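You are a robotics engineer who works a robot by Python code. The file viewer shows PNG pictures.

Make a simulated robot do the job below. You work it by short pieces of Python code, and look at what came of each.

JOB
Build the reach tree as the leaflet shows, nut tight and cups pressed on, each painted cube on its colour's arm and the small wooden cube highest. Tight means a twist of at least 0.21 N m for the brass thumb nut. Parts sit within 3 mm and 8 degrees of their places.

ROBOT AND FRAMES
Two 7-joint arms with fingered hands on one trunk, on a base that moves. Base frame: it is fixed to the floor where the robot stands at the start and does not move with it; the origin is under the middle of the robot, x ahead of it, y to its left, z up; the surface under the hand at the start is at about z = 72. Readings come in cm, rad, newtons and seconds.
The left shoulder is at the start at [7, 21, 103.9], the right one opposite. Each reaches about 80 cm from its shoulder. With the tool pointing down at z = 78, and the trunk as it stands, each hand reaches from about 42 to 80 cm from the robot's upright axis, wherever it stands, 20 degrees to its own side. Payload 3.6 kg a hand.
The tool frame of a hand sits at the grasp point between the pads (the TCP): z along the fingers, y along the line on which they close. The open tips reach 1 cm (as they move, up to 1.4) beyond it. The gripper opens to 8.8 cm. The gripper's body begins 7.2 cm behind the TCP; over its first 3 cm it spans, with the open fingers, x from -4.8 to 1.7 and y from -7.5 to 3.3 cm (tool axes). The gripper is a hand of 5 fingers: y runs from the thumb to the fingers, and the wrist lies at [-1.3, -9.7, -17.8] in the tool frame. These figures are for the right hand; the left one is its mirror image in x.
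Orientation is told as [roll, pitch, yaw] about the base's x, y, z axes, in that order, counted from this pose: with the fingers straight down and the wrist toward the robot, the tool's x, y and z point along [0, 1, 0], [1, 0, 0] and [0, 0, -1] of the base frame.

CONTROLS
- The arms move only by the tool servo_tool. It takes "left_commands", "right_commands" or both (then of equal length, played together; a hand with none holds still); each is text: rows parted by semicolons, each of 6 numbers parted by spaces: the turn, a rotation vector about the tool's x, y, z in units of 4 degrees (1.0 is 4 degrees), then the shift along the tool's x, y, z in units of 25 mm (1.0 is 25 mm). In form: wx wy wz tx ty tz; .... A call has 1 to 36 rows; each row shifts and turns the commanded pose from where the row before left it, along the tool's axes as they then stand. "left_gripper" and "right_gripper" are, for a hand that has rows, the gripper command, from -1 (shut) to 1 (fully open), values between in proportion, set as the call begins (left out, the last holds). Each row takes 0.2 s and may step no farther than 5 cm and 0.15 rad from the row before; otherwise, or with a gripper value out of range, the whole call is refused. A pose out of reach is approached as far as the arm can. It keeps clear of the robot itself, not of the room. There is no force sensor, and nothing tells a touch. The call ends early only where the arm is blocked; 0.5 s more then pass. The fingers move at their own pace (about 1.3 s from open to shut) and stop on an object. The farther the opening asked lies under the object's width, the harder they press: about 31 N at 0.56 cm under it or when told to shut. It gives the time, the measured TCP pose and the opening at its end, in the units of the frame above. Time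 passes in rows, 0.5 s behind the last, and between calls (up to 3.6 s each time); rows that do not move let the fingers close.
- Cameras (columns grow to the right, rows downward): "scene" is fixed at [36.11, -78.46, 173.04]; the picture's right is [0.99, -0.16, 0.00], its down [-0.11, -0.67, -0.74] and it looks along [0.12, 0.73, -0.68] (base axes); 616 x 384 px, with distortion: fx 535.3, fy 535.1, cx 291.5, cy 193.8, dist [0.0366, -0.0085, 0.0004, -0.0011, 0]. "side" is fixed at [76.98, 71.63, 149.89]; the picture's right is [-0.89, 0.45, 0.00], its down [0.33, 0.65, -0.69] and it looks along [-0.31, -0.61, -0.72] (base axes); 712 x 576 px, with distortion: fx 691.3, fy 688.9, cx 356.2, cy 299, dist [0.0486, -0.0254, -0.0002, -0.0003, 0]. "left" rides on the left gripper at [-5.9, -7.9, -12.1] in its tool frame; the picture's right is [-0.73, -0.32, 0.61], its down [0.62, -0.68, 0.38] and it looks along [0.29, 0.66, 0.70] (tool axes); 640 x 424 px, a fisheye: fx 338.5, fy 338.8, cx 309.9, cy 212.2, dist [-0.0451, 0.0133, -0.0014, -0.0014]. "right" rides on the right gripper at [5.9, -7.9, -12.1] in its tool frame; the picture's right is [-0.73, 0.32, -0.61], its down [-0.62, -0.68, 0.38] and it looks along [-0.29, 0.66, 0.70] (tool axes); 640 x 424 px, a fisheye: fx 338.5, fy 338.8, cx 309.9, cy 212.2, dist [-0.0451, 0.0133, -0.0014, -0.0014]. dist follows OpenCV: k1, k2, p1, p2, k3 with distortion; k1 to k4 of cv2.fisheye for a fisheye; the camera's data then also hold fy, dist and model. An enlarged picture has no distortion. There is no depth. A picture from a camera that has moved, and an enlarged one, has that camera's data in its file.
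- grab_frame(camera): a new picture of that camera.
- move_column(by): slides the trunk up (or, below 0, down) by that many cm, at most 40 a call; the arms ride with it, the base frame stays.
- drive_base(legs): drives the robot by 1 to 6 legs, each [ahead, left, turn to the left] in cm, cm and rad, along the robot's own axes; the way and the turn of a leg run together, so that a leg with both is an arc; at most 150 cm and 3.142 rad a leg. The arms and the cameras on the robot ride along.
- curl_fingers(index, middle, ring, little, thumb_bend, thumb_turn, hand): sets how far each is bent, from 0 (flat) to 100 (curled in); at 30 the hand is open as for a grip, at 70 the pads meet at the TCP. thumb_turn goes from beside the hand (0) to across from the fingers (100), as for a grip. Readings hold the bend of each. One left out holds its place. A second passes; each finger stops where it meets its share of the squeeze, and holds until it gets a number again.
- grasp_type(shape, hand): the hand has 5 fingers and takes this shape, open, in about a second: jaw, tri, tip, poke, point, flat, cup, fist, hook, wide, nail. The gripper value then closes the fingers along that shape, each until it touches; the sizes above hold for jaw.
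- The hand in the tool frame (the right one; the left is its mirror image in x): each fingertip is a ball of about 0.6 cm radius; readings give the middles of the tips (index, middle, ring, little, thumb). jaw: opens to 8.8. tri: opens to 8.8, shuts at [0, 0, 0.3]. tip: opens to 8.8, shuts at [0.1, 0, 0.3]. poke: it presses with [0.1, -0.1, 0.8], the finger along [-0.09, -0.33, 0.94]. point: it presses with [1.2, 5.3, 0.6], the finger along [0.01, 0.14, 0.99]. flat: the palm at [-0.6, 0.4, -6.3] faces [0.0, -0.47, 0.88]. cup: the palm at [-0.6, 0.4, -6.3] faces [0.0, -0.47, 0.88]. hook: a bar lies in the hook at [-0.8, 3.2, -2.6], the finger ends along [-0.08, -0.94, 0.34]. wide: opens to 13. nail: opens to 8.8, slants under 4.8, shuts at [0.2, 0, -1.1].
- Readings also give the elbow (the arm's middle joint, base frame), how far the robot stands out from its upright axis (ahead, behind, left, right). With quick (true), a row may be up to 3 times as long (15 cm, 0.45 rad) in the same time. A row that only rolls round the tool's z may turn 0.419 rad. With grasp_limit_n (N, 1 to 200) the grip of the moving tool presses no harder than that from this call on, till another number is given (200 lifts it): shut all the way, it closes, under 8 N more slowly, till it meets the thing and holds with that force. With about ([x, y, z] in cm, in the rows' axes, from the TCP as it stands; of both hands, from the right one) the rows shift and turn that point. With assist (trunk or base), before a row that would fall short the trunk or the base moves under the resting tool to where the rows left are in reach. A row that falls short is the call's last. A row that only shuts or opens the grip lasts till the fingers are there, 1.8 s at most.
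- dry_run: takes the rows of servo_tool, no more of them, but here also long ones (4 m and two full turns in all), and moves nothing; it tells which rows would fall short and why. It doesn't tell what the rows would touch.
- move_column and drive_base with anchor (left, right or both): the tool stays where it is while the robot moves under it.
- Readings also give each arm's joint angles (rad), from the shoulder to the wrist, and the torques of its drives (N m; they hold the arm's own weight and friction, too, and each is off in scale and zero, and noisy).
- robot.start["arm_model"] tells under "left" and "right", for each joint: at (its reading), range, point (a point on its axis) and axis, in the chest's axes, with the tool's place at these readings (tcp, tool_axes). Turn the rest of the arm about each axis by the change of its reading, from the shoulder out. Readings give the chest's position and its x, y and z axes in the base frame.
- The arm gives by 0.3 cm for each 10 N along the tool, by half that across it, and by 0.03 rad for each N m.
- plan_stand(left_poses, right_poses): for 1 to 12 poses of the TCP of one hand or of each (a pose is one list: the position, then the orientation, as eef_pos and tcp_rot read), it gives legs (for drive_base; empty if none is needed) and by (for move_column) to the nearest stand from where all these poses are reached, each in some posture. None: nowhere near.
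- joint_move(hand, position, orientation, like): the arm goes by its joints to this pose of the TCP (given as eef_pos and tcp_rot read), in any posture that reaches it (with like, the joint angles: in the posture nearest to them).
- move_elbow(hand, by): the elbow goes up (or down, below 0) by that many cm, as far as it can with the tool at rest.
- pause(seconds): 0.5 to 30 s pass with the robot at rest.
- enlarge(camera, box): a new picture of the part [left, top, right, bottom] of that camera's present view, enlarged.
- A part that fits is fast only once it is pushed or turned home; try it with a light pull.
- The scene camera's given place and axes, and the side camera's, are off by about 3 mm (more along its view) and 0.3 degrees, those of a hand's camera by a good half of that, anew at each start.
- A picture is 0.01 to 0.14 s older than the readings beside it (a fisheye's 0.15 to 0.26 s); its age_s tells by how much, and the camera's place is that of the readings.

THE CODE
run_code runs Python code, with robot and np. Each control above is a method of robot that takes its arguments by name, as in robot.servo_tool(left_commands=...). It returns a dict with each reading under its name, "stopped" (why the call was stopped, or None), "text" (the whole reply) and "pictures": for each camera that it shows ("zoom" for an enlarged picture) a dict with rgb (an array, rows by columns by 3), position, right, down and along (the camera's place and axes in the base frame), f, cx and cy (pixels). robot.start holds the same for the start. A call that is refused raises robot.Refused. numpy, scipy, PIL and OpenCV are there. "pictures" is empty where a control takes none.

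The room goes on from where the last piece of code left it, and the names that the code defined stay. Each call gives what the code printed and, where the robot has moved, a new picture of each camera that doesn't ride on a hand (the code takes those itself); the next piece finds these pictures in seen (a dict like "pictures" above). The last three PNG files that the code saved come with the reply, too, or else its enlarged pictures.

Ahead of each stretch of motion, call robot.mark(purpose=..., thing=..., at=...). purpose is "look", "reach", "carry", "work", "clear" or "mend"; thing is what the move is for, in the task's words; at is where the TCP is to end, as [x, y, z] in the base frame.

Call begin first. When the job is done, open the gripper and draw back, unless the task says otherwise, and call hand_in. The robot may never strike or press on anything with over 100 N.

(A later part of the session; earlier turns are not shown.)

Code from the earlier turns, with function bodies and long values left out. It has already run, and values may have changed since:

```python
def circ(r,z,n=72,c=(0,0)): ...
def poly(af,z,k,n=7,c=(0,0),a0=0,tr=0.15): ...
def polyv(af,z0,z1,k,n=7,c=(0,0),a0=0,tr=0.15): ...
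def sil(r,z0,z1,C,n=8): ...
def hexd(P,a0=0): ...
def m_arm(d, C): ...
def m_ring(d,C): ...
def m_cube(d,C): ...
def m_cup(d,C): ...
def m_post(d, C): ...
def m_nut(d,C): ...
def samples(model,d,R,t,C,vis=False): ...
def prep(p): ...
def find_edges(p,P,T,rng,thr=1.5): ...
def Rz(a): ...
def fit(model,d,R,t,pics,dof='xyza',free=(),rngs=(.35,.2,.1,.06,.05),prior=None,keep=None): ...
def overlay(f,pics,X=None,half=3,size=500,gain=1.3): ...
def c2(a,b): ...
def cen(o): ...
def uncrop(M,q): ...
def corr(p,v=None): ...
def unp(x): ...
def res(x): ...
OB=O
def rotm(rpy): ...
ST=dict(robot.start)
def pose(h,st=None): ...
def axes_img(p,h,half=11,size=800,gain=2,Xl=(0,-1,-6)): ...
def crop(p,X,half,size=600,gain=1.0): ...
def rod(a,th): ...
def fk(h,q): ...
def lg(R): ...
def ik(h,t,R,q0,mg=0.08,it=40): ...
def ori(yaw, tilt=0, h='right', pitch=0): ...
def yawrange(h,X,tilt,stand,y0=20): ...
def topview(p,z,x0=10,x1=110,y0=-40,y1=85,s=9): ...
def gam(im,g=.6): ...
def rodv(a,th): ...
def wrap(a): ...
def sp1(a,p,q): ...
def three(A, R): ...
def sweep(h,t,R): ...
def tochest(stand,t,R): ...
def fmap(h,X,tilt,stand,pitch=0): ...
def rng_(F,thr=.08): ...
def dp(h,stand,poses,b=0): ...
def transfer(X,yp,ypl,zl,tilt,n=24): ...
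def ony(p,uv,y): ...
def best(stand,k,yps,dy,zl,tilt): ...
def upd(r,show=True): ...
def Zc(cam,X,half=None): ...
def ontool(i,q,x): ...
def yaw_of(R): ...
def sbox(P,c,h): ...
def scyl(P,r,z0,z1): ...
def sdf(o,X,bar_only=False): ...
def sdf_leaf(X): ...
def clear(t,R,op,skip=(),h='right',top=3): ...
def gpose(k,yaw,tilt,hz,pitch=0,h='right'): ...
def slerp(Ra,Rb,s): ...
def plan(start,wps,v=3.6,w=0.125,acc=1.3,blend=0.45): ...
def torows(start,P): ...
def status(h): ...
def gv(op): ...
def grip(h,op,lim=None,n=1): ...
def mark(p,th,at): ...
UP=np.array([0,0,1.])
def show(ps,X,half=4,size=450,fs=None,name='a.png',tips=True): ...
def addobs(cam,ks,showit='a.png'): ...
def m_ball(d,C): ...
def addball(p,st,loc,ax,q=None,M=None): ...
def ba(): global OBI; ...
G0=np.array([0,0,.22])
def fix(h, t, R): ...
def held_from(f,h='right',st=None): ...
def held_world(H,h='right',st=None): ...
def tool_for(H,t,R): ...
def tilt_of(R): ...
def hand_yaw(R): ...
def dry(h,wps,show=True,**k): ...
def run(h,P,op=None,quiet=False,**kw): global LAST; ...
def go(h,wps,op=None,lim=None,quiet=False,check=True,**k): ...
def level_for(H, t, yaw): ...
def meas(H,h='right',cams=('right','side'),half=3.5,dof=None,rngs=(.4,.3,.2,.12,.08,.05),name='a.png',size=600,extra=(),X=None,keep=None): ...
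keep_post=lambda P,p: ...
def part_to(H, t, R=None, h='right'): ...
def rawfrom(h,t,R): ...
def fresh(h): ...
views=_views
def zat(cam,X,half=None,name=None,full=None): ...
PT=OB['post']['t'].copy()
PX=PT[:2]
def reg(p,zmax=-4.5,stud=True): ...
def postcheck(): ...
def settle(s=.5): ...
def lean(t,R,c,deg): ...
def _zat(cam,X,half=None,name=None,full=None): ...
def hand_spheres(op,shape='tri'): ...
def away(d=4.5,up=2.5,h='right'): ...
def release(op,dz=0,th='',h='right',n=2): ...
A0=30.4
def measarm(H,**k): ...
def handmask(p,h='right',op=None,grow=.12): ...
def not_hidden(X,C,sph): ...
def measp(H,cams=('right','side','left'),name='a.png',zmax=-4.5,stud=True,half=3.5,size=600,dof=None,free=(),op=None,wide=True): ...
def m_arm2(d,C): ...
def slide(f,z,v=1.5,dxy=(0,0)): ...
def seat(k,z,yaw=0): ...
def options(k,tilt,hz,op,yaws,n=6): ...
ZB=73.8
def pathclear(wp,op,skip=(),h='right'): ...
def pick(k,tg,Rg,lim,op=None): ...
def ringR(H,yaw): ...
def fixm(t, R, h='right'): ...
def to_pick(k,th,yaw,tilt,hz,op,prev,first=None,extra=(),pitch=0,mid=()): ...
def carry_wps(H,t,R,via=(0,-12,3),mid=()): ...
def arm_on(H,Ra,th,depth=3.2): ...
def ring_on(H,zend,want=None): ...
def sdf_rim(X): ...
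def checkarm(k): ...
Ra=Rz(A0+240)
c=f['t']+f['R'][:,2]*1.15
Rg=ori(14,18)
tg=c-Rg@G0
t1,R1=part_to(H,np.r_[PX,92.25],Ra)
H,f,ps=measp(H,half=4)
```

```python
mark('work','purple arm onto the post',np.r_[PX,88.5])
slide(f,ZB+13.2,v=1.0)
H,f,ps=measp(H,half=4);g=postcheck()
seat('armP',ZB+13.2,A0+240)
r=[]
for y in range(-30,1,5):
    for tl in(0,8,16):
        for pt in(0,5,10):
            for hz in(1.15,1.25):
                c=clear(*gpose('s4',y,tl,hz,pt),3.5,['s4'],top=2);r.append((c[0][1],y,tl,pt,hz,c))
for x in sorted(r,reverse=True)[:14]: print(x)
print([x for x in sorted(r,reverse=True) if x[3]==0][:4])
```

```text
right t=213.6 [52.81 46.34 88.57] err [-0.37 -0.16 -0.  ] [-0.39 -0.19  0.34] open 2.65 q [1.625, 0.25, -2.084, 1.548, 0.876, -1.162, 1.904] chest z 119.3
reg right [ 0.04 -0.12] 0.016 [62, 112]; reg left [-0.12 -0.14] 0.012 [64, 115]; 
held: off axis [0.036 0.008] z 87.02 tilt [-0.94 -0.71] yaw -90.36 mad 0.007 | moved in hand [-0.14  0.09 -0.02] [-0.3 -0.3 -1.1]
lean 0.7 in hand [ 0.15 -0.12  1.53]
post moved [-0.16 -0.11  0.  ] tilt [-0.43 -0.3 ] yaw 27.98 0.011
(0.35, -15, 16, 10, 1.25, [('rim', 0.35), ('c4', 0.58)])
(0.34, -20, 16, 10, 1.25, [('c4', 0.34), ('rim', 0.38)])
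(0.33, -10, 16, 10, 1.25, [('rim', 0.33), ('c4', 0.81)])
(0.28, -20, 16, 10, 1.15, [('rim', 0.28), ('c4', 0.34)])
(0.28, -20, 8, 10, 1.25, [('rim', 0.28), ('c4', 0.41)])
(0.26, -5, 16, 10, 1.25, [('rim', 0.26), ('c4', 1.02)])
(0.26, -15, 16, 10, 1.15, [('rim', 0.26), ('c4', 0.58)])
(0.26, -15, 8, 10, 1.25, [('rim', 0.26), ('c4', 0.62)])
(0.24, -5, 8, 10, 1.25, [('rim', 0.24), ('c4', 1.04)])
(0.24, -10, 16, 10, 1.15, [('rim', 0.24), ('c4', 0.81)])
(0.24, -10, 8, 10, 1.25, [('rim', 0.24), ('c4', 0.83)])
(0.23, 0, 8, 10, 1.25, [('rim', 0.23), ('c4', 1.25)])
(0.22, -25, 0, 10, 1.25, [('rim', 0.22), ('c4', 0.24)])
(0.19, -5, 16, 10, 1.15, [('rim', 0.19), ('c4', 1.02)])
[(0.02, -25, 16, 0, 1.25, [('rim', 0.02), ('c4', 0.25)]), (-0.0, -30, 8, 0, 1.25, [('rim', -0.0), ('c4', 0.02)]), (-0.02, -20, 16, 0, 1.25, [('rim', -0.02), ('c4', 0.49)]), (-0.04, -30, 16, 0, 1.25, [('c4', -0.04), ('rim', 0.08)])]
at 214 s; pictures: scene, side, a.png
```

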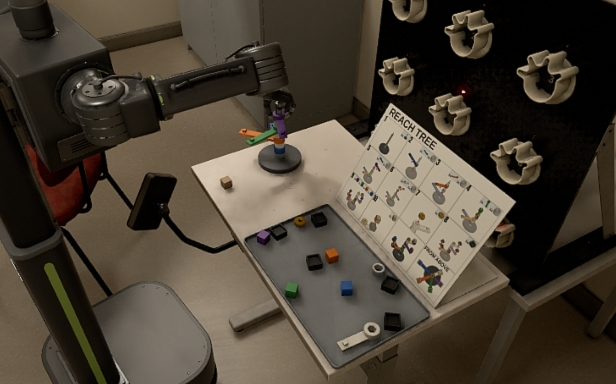

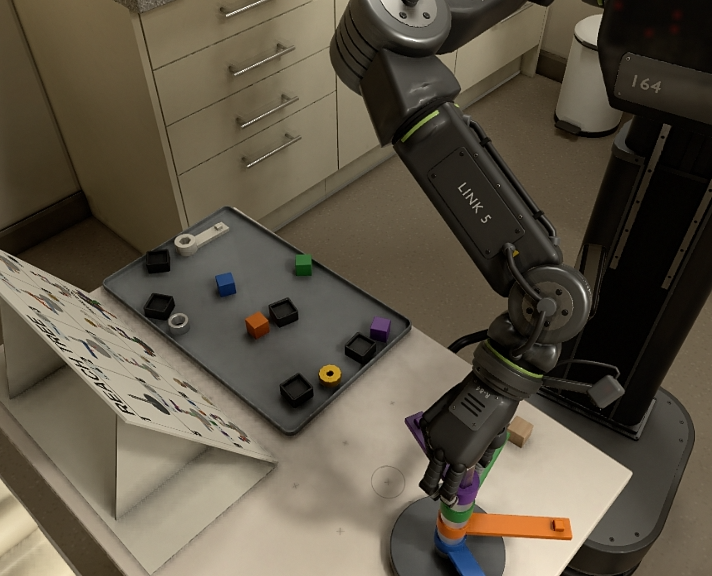

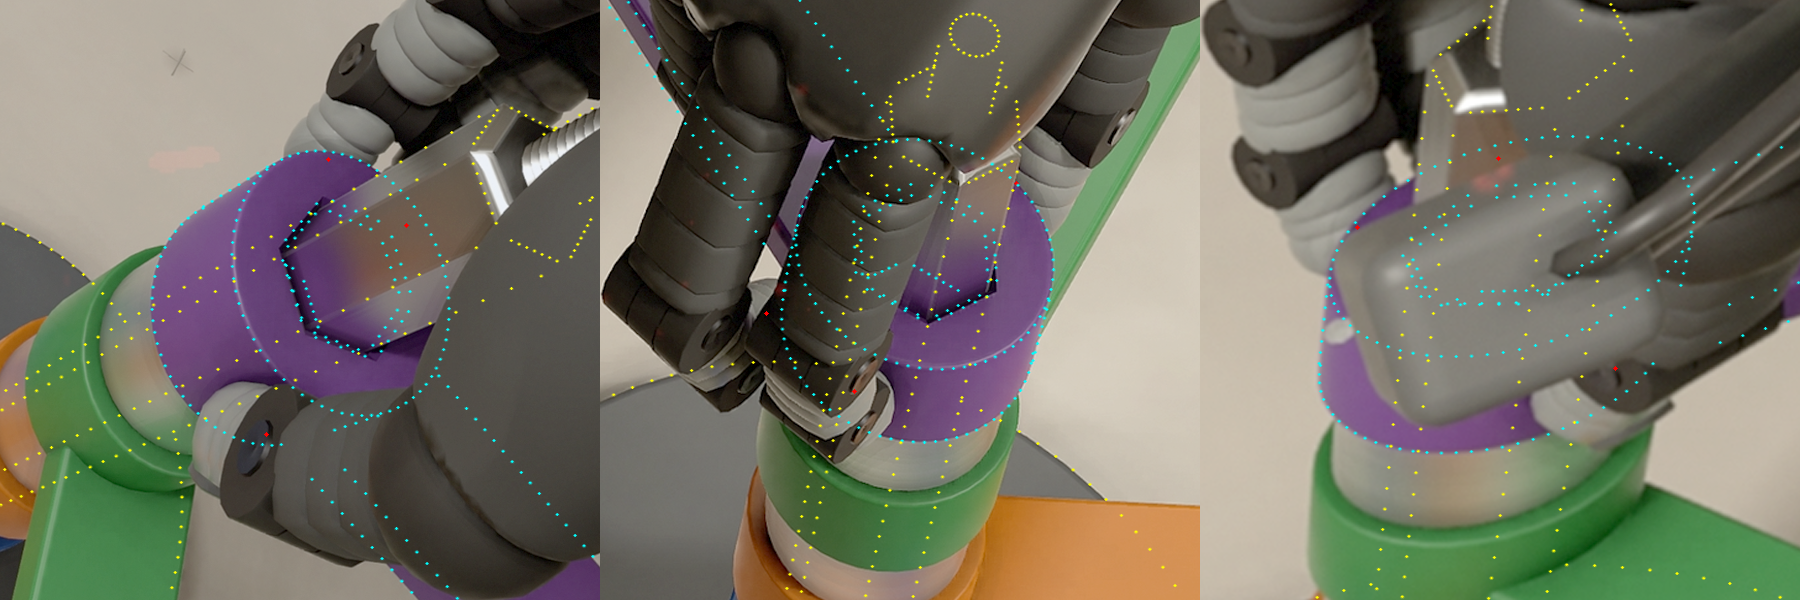

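```python
a=away(4.5,3)
tg,Rg=to_pick('s4','fifth spacer',-17,12,1.2,4.2,('armP','purple arm'),first=[(*a,1.5),(a[0]+[1,-9,0],a[1])],extra=('c4',),pitch=7)
g=postcheck();g,pp=checkarm('armP');show(pp,OB['armP']['t']+[0,-2,0],8,700,[g],'b.png')
```

```text
least room [('armPbar', 0.68), ('armPbar', 1.24), ('s4', 1.44)]
right t=221.1 [69.72 -0.59 76.63] err [-0.24 -0.34  0.17] [-0.43  0.04  0.34] open 4.17 q [1.26, 1.229, -2.101, 1.428, 0.232, -0.565, 2.255] chest z 119.27
[ 0.03 -0.18  2.81]
right [-0.09 -0.01  0.  ] 0.005
post moved [ 0. -0.  0.] tilt [-0.02 -0.01] yaw 30.49 0.005
armP z 86.97 want 87.0 tilt [-1.59 -1.68] yaw -89.8 0.007
at 222 s; pictures: scene, side, a.png, b.png
```

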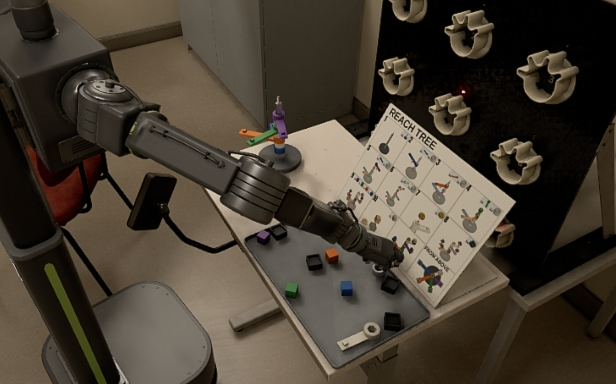

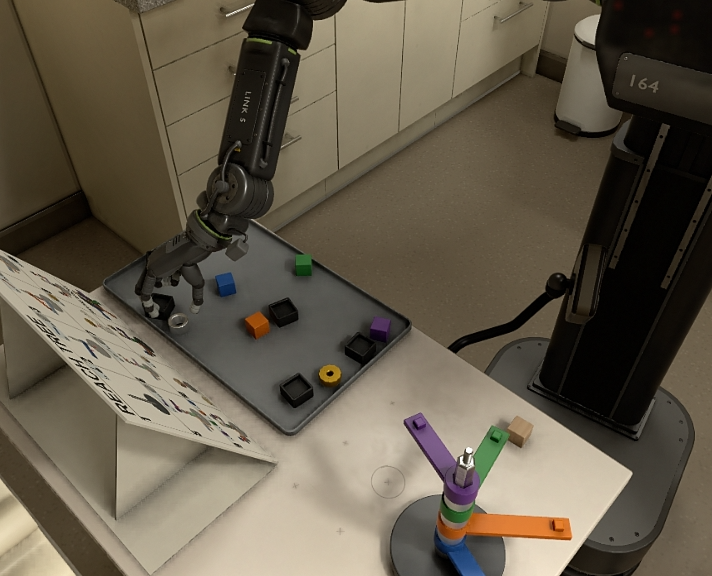

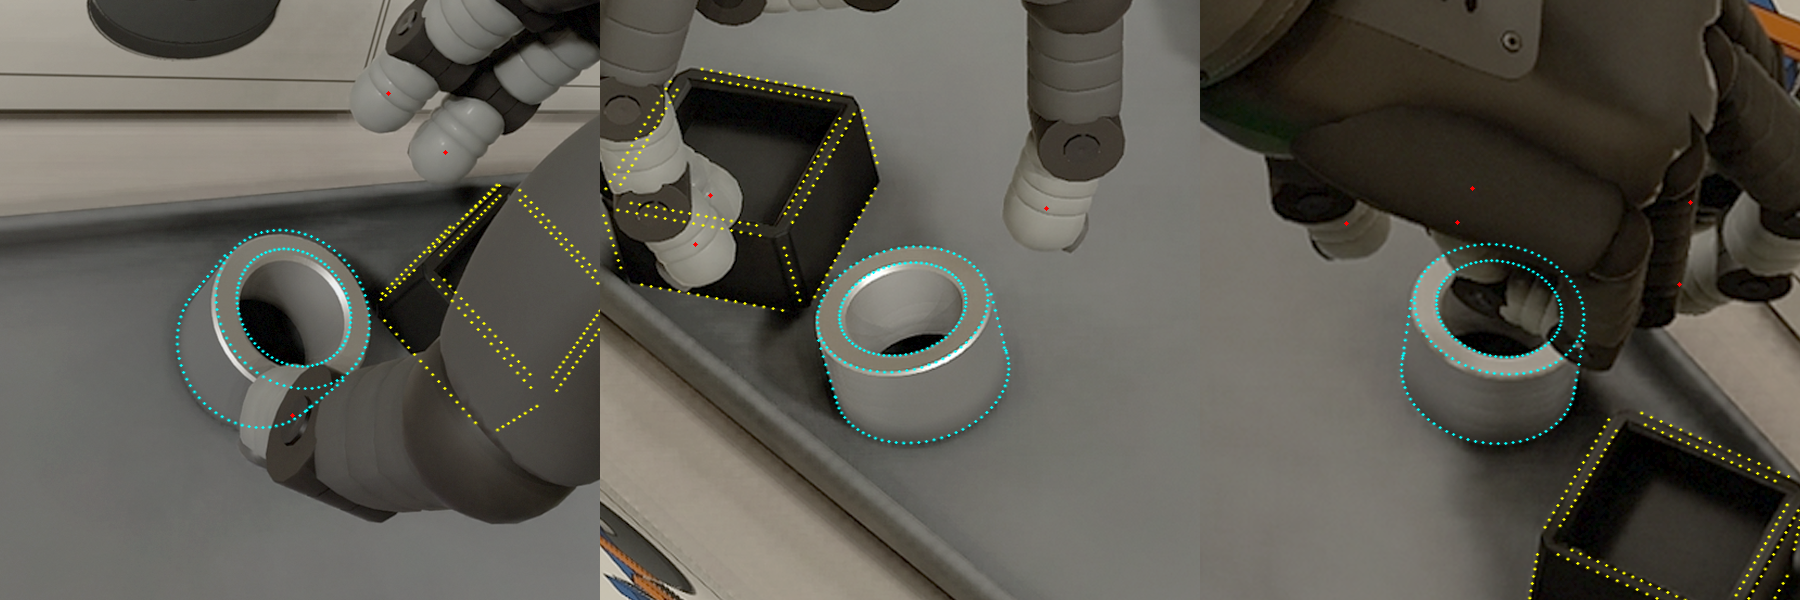

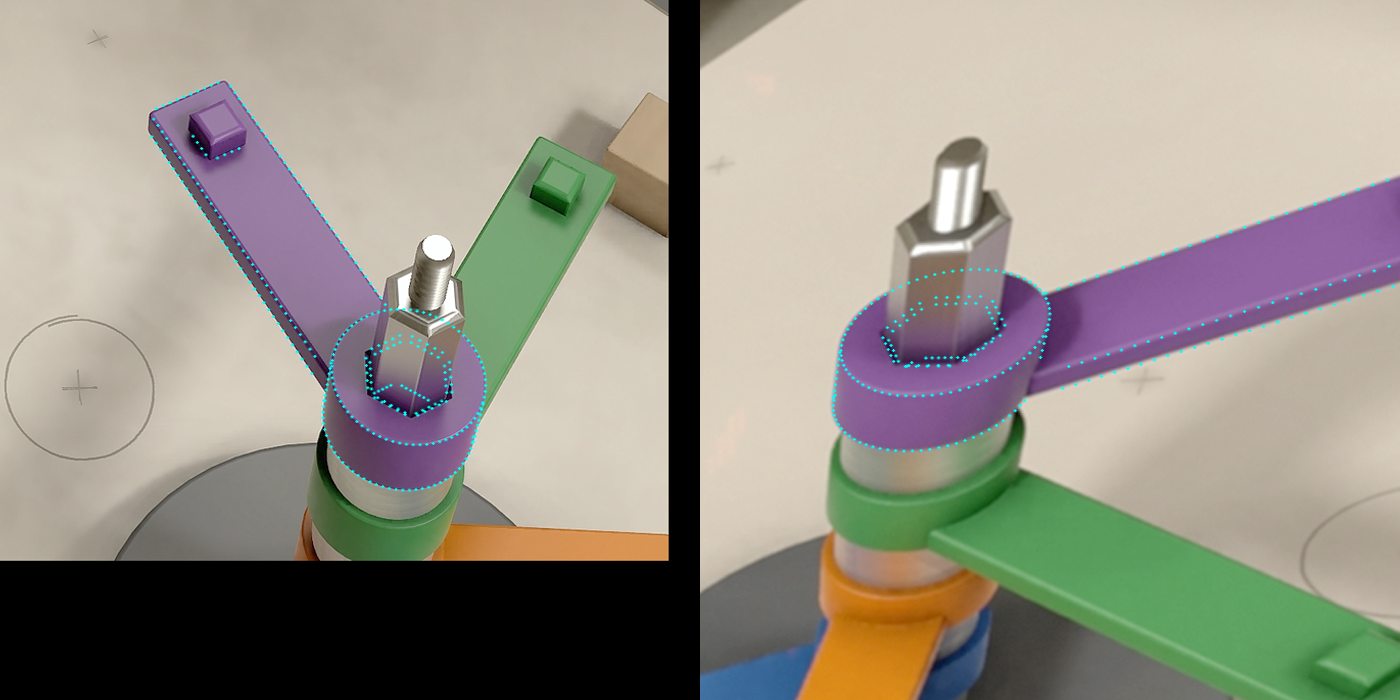

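```python
import inspect
print(tg, hand_yaw(Rg), tilt_of(Rg))
status('right')
```

```text
[69.67593218 -0.35955099 73.83444371] -18.462348850488915 [10.19  9.31]
right t=221.6 [69.71 -0.54 76.64] err [-0.25 -0.29  0.18] [-0.43  0.04  0.34] open 4.17 q [1.26, 1.229, -2.101, 1.429, 0.232, -0.567, 2.255] chest z 119.27
at 222 s; pictures: none, as the robot has not moved
```

```python
mark('reach','fifth spacer',tg)
H=pick('s4',tg+[-.07,0,0],Rg,9,op=3.5)
print(ST['right_opening'] if 'right_opening' in ST else [k for k in ST])
ps=views(held_world(H)['t']+[0,0,1],4,size=600,cams=('right','side','scene'))
```

```text
at grasp [-0.04  0.12  0.12]
right t=224.3 [69.59 -0.25 73.69] err [-0.26 -0.18  0.03] [-0.24  0.06  0.43] open 2.37 q [1.154, 1.164, -2.061, 1.344, 0.15, -0.548, 2.363] chest z 119.45
  tips [[0.74, 1.74, 0.41], [-0.78, 1.81, 0.32], [-2.18, -0.65, -5.09], [-2.89, -0.64, -5.47], [0.0, -1.82, 0.19]] [59.0, 60.0, 98.0, 99.0, 58.0, 100.0]
2.37
at 224 s; pictures: scene, side, a.png
```

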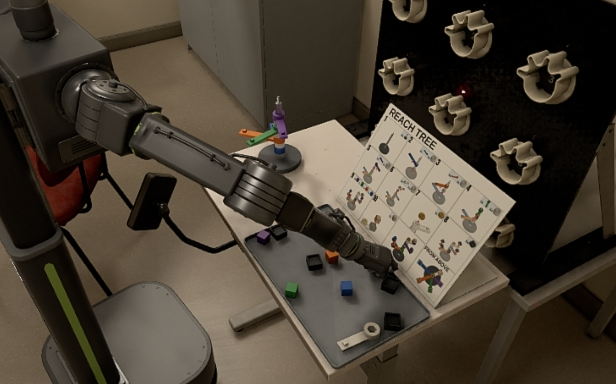

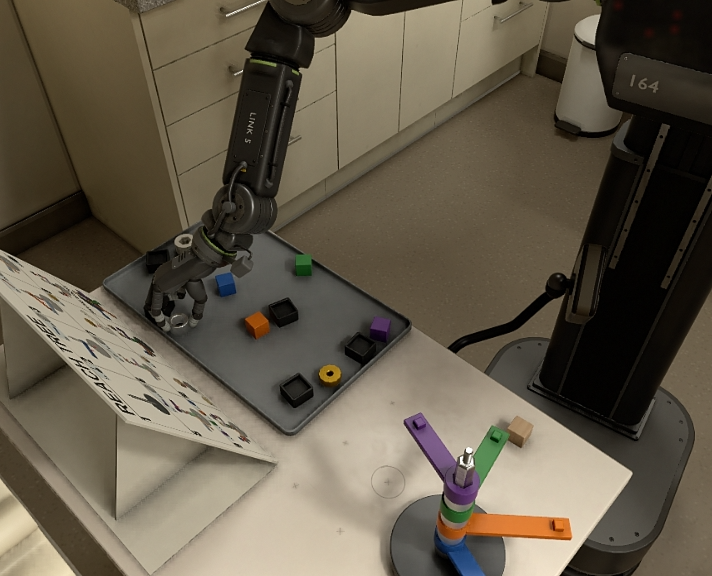

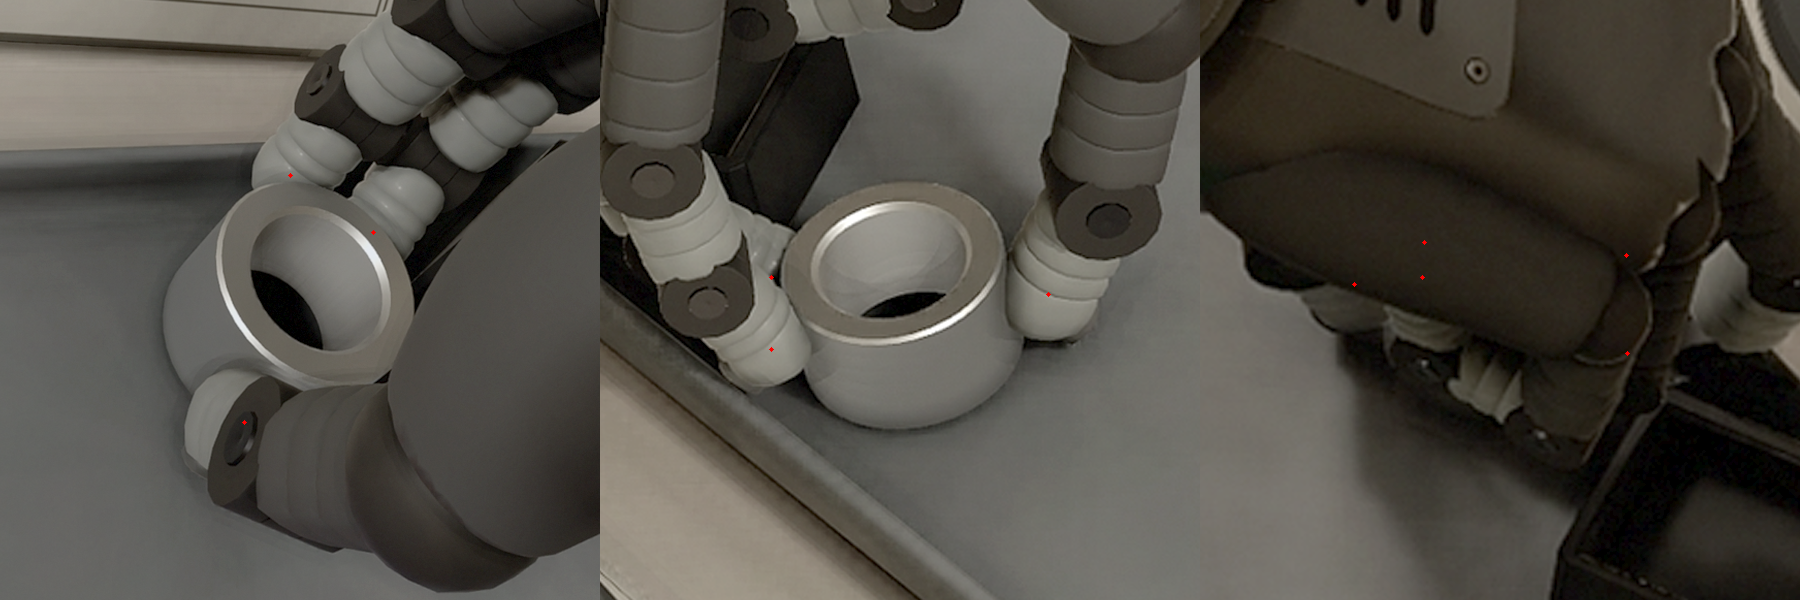

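```python
wp=carry_wps(H,PT+[0,0,.8],ringR(H,20))
pathclear(wp,2.4,['s4'])
mark('carry','fifth spacer',wp[-1][0])
go('right',wp);settle()
H,f,ps=measp(H)
```

```text
least room [('c4', 0.77), ('c4', 1.5), ('post', 1.5)]
right t=229.6 [52.31 46.61 96.46] err [-0.51  0.04 -0.05] [-0.38 -0.05  0.18] open 2.38 q [1.63, 0.473, -1.873, 1.792, 0.73, -1.147, 1.848] chest z 119.62
reg right [ 0.02 -0.06] 0.011 [36, 101]; reg left [-0.06 -0.04] 0.016 [71, 129]; 
held: off axis [-0.297  0.135] z 95.19 tilt [-1.15 -3.26] yaw 38.94 mad 0.01 | moved in hand [-0.04  0.13 -0.14] [ 3.4 -1.   0.1]
lean 9.4 in hand [-0.2  -0.02  1.41]
at 230 s; pictures: scene, side, a.png
```

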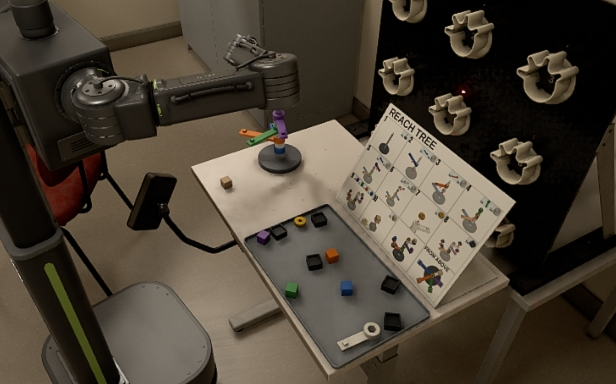

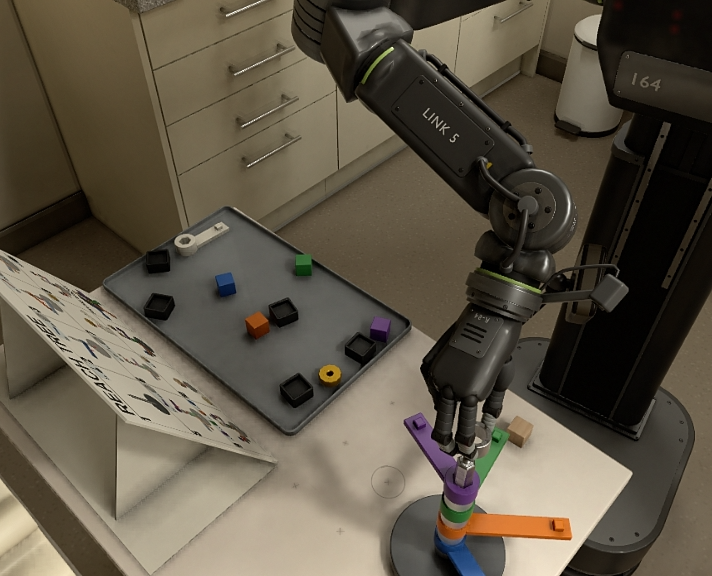

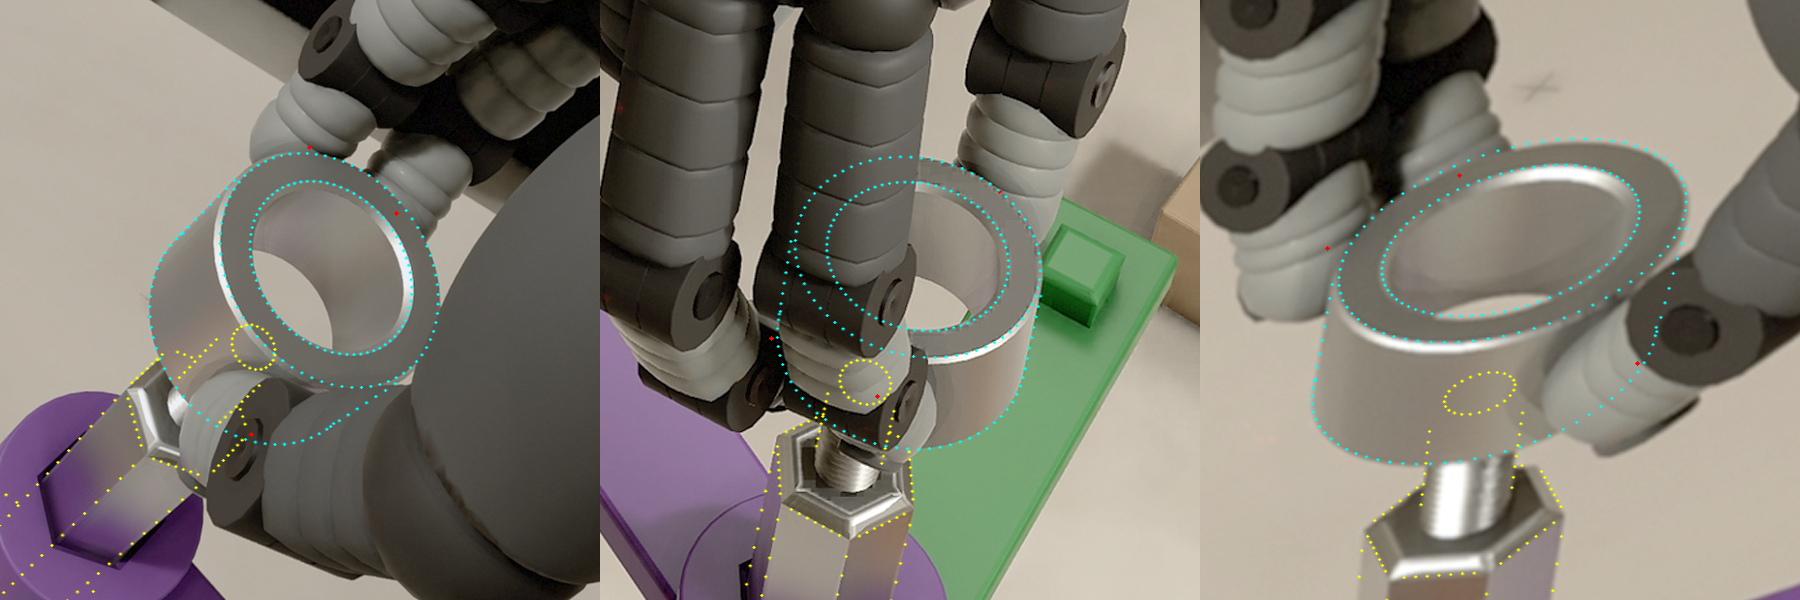

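```python
mark('carry','fifth spacer onto the post',np.r_[PX,90.3])
t1,R1=part_to(H,np.r_[PX,94.6])
go('right',[(t1,R1,.4),(t1-1.65*UP,R1,.6)],lim=6);settle()
H,f,ps=measp(H)
```

```text
right t=232.2 [52.69 46.4  94.11] err [-0.45 -0.12 -0.17] [-0.22 -0.01  0.21] open 2.38 q [1.632, 0.442, -1.913, 1.738, 0.775, -1.126, 1.819] chest z 119.04
reg right [0.04 0.02] 0.009 [42, 106]; reg left [-0.07 -0.04] 0.017 [51, 106]; 
held: off axis [-0.001 -0.014] z 92.78 tilt [ 1.23 -0.68] yaw 39.02 mad 0.007 | moved in hand [-0.13 -0.04  0.08] [ 0.5  1.2 -0. ]
lean 8.5 in hand [-0.18 -0.16  1.33]
at 233 s; pictures: scene, side, a.png
```

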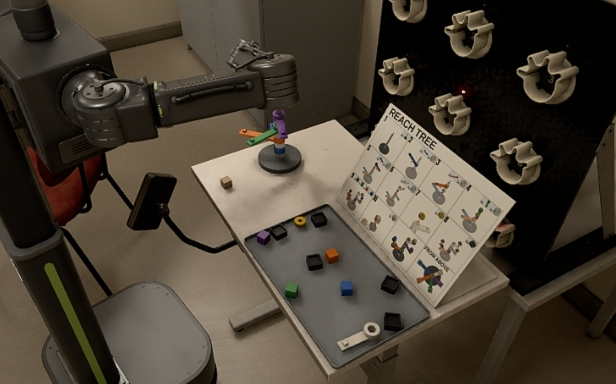

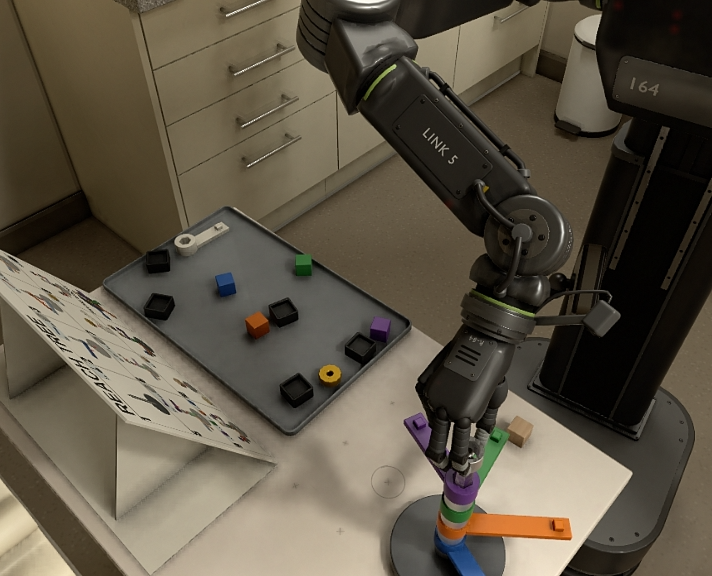

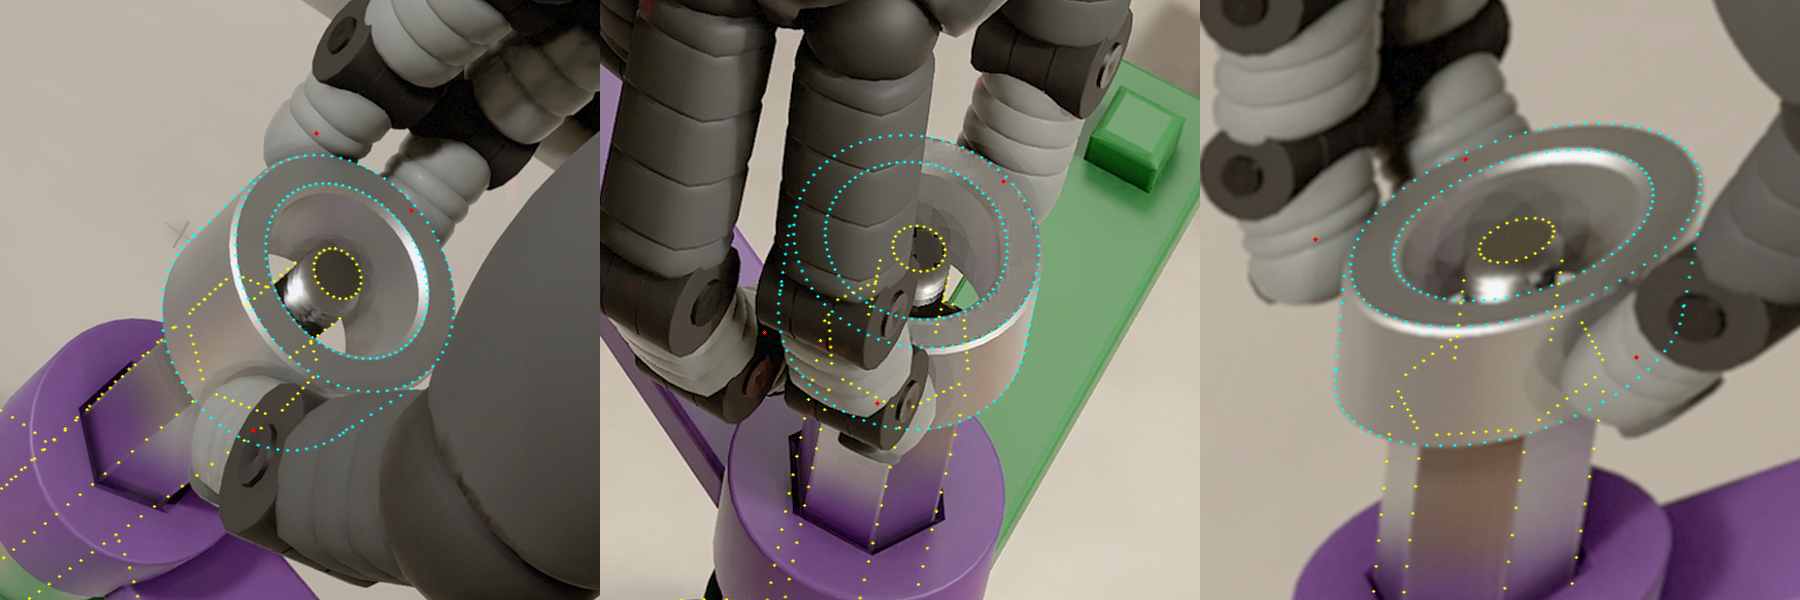

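```python
ring_on(H,ZB+15.2+.1,want=0)
H,f,ps=measp(H)
print(OB['armW']['t'],yaw_of(OB['armW']['R']))
for tl in (0,5): print(tl,options('armW',tl,1.25,4.4,range(-120,0,10)))
```

```text
lean by 0
right t=234.6 [52.61 46.42 90.38] err [-0.5  -0.13 -0.22] [-0.28  0.28  0.29] open 2.45 q [1.553, 0.414, -1.934, 1.688, 0.688, -1.112, 1.845] chest z 119.04
reg right [-0.15 -0.09] 0.016 [90, 155]; reg left [-0.08 -0.03] 0.019 [97, 133]; 
held: off axis [0.049 0.037] z 89.08 tilt [-0.85 -0.22] yaw 39.1 mad 0.006 | moved in hand [0.16 0.09 0.05] [ 0.3 -1.1  0. ]
lean 8.6 in hand [-0.14  0.03  1.3 ]
[ 63.53848575 -16.59973007  72.42085525] -163.04405562338383
0 [(-120, [('armWbar', -0.13), ('rim', 0.34)]), (-110, [('rim', 0.11), ('armWbar', 0.2)]), (-100, [('rim', -0.04), ('armWbar', 0.53)]), (-90, [('rim', -0.12), ('armWbar', 0.81)]), (-80, [('rim', -0.13), ('armWbar', 1.03)]), (-70, [('rim', -0.09), ('armWbar', 1.27)]), (-60, [('rim', -0.12), ('armWbar', 1.18)]), (-50, [('rim', -0.13), ('armWbar', 0.95)]), (-40, [('rim', -0.08), ('armWbar', 0.73)]), (-30, [('rim', 0.04), ('armWbar', 0.46)]), (-20, [('c5', 0.15), ('armWbar', 0.16)]), (-10, [('c5', -0.38), ('armWbar', -0.07)])]
5 [(-120, [('armWbar', -0.17), ('rim', 0.37)]), (-110, [('rim', 0.14), ('armWbar', 0.17)]), (-100, [('rim', 0.0), ('armWbar', 0.51)]), (-90, [('rim', -0.07), ('armWbar', 0.8)]), (-80, [('rim', -0.08), ('armWbar', 1.02)]), (-70, [('rim', -0.1), ('armWbar', 1.26)]), (-60, [('rim', -0.17), ('armWbar', 1.18)]), (-50, [('rim', -0.17), ('armWbar', 0.95)]), (-40, [('rim', -0.12), ('armWbar', 0.73)]), (-30, [('rim', 0.01), ('armWbar', 0.46)]), (-20, [('armWbar', 0.16), ('rim', 0.19)]), (-10, [('c5', -0.33), ('armWbar', -0.08)])]
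at 235 s; pictures: scene, side, a.png
```

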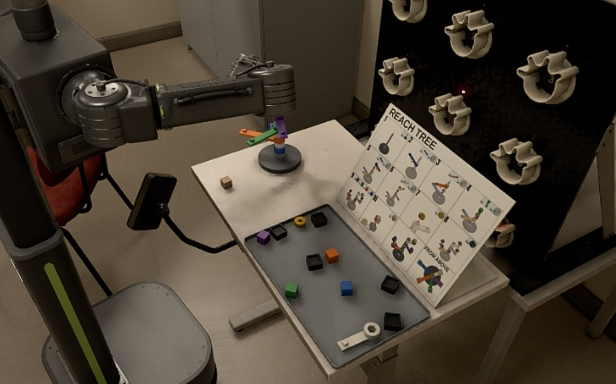

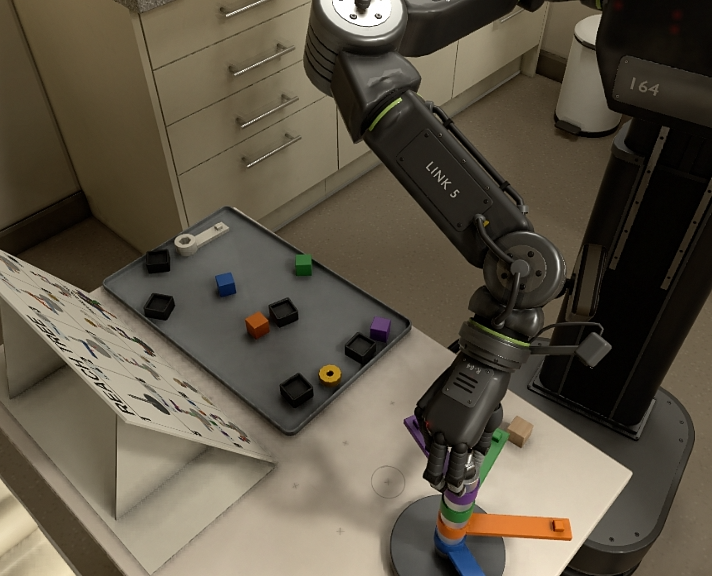

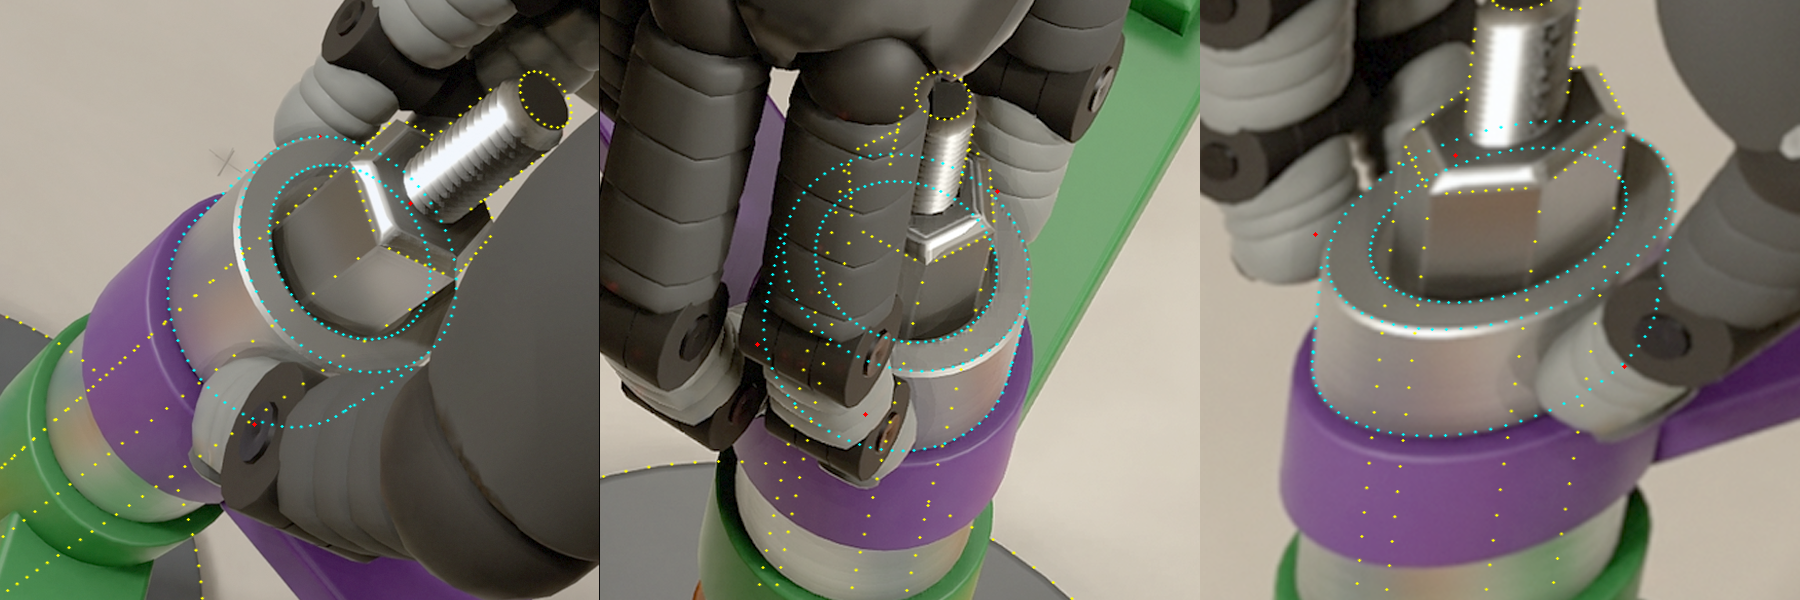

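```python
seat('s4',ZB+15.2)
for hz,pi,op in [(1.25,0,4.0),(1.35,0,4.0),(1.25,4,4.0),(1.3,4,4.0),(1.3,4,4.2)]:
    print(hz,pi,op,[(y,clear(*gpose('armW',y,2,hz,pi),op,['armW'],top=1)) for y in (-75,-65,-55,-45)])
ps=views(OB['armW']['t']+[-1,0,1],7,size=600,f=[OB['armW'],OB['c5']],cams=('side','scene'))
```

```text
1.25 0 4.0 [(-75, [('rim', 0.04)]), (-65, [('rim', 0.02)]), (-55, [('rim', -0.02)]), (-45, [('rim', 0.0)])]
1.35 0 4.0 [(-75, [('rim', 0.11)]), (-65, [('rim', 0.09)]), (-55, [('rim', 0.05)]), (-45, [('rim', 0.07)])]
1.25 4 4.0 [(-75, [('rim', 0.17)]), (-65, [('rim', 0.15)]), (-55, [('rim', 0.11)]), (-45, [('rim', 0.13)])]
1.3 4 4.0 [(-75, [('rim', 0.21)]), (-65, [('rim', 0.19)]), (-55, [('rim', 0.15)]), (-45, [('rim', 0.17)])]
1.3 4 4.2 [(-75, [('rim', 0.15)]), (-65, [('rim', 0.13)]), (-55, [('rim', 0.1)]), (-45, [('rim', 0.12)])]
at 235 s; pictures: a.png
```

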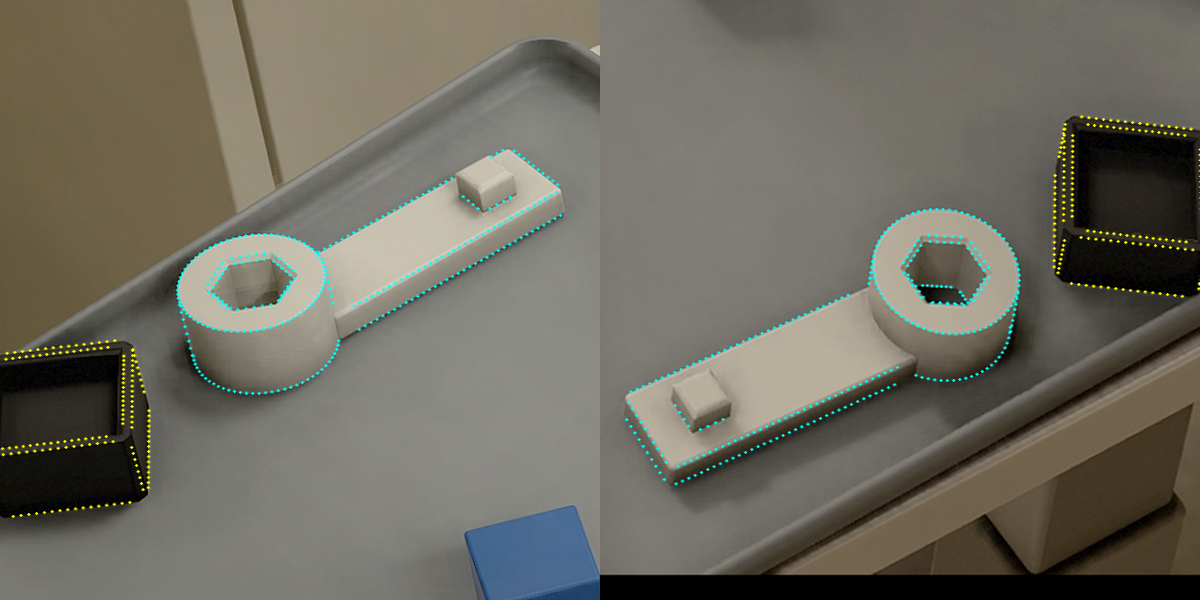

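```python
tg,Rg=to_pick('armW','white arm',-65,2,1.3,4.1,('s4','fifth spacer'),pitch=3,extra=['c5'])
print(ST['right_elbow'] if 'right_elbow' in ST else [k for k in ST])
```

```text
least room [('post', 0.8), ('armW', 1.48), ('post', 1.5)]
right t=243.1 [ 63.64 -16.51  76.79] err [-0.17 -0.03  0.22] [-0.27  0.16  0.2 ] open 4.1 q [1.168, 1.323, -2.012, 1.353, 0.792, -0.993, 2.271] chest z 120.39
[0.11 0.11 2.85]
right [0.05 0.02 0.  ] 0.004
[38.64, -15.03, 115.51]
at 244 s; pictures: scene, side, a.png
```

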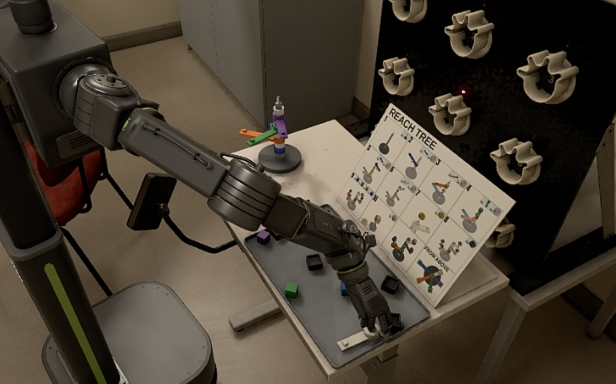

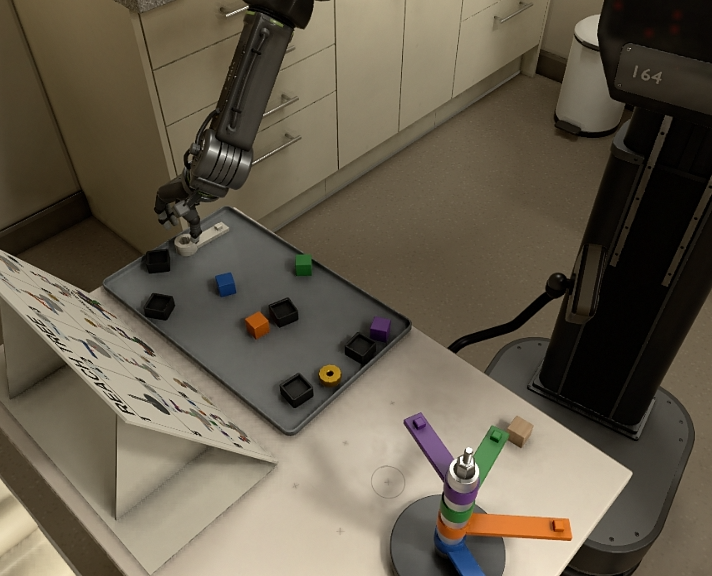

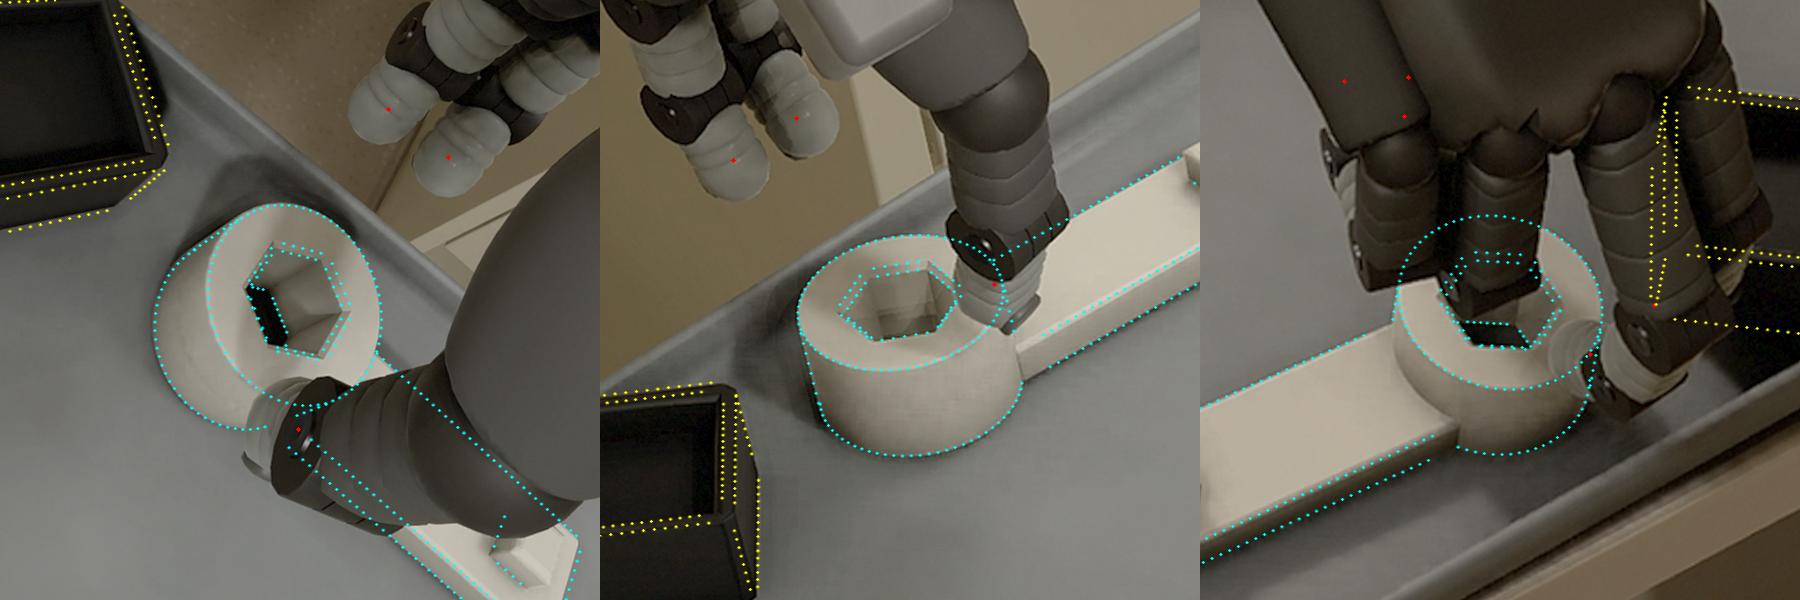

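```python
mark('reach','white arm',tg)
H=pick('armW',tg+[.03,.02,0],Rg,15)
settle()
W=held_world(H)
ps=views(W['t']+[0,0,1],4,size=600,f=[W],cams=('right','side','scene'))
```

```text
at grasp [-0.01  0.05  0.06]
right t=246.2 [ 63.6  -16.55  73.91] err [-0.12  0.03  0.19] [-0.25  0.16  0.16] open 2.81 q [1.091, 1.25, -2.018, 1.255, 0.801, -0.925, 2.313] chest z 120.39
  tips [[0.84, 1.88, 0.3], [-0.7, 1.91, 0.31], [-2.14, -0.57, -4.93], [-2.91, -0.71, -5.42], [0.03, -2.08, 0.19]] [58.0, 58.0, 97.0, 98.0, 57.0, 100.0]
at 247 s; pictures: scene, side, a.png
```

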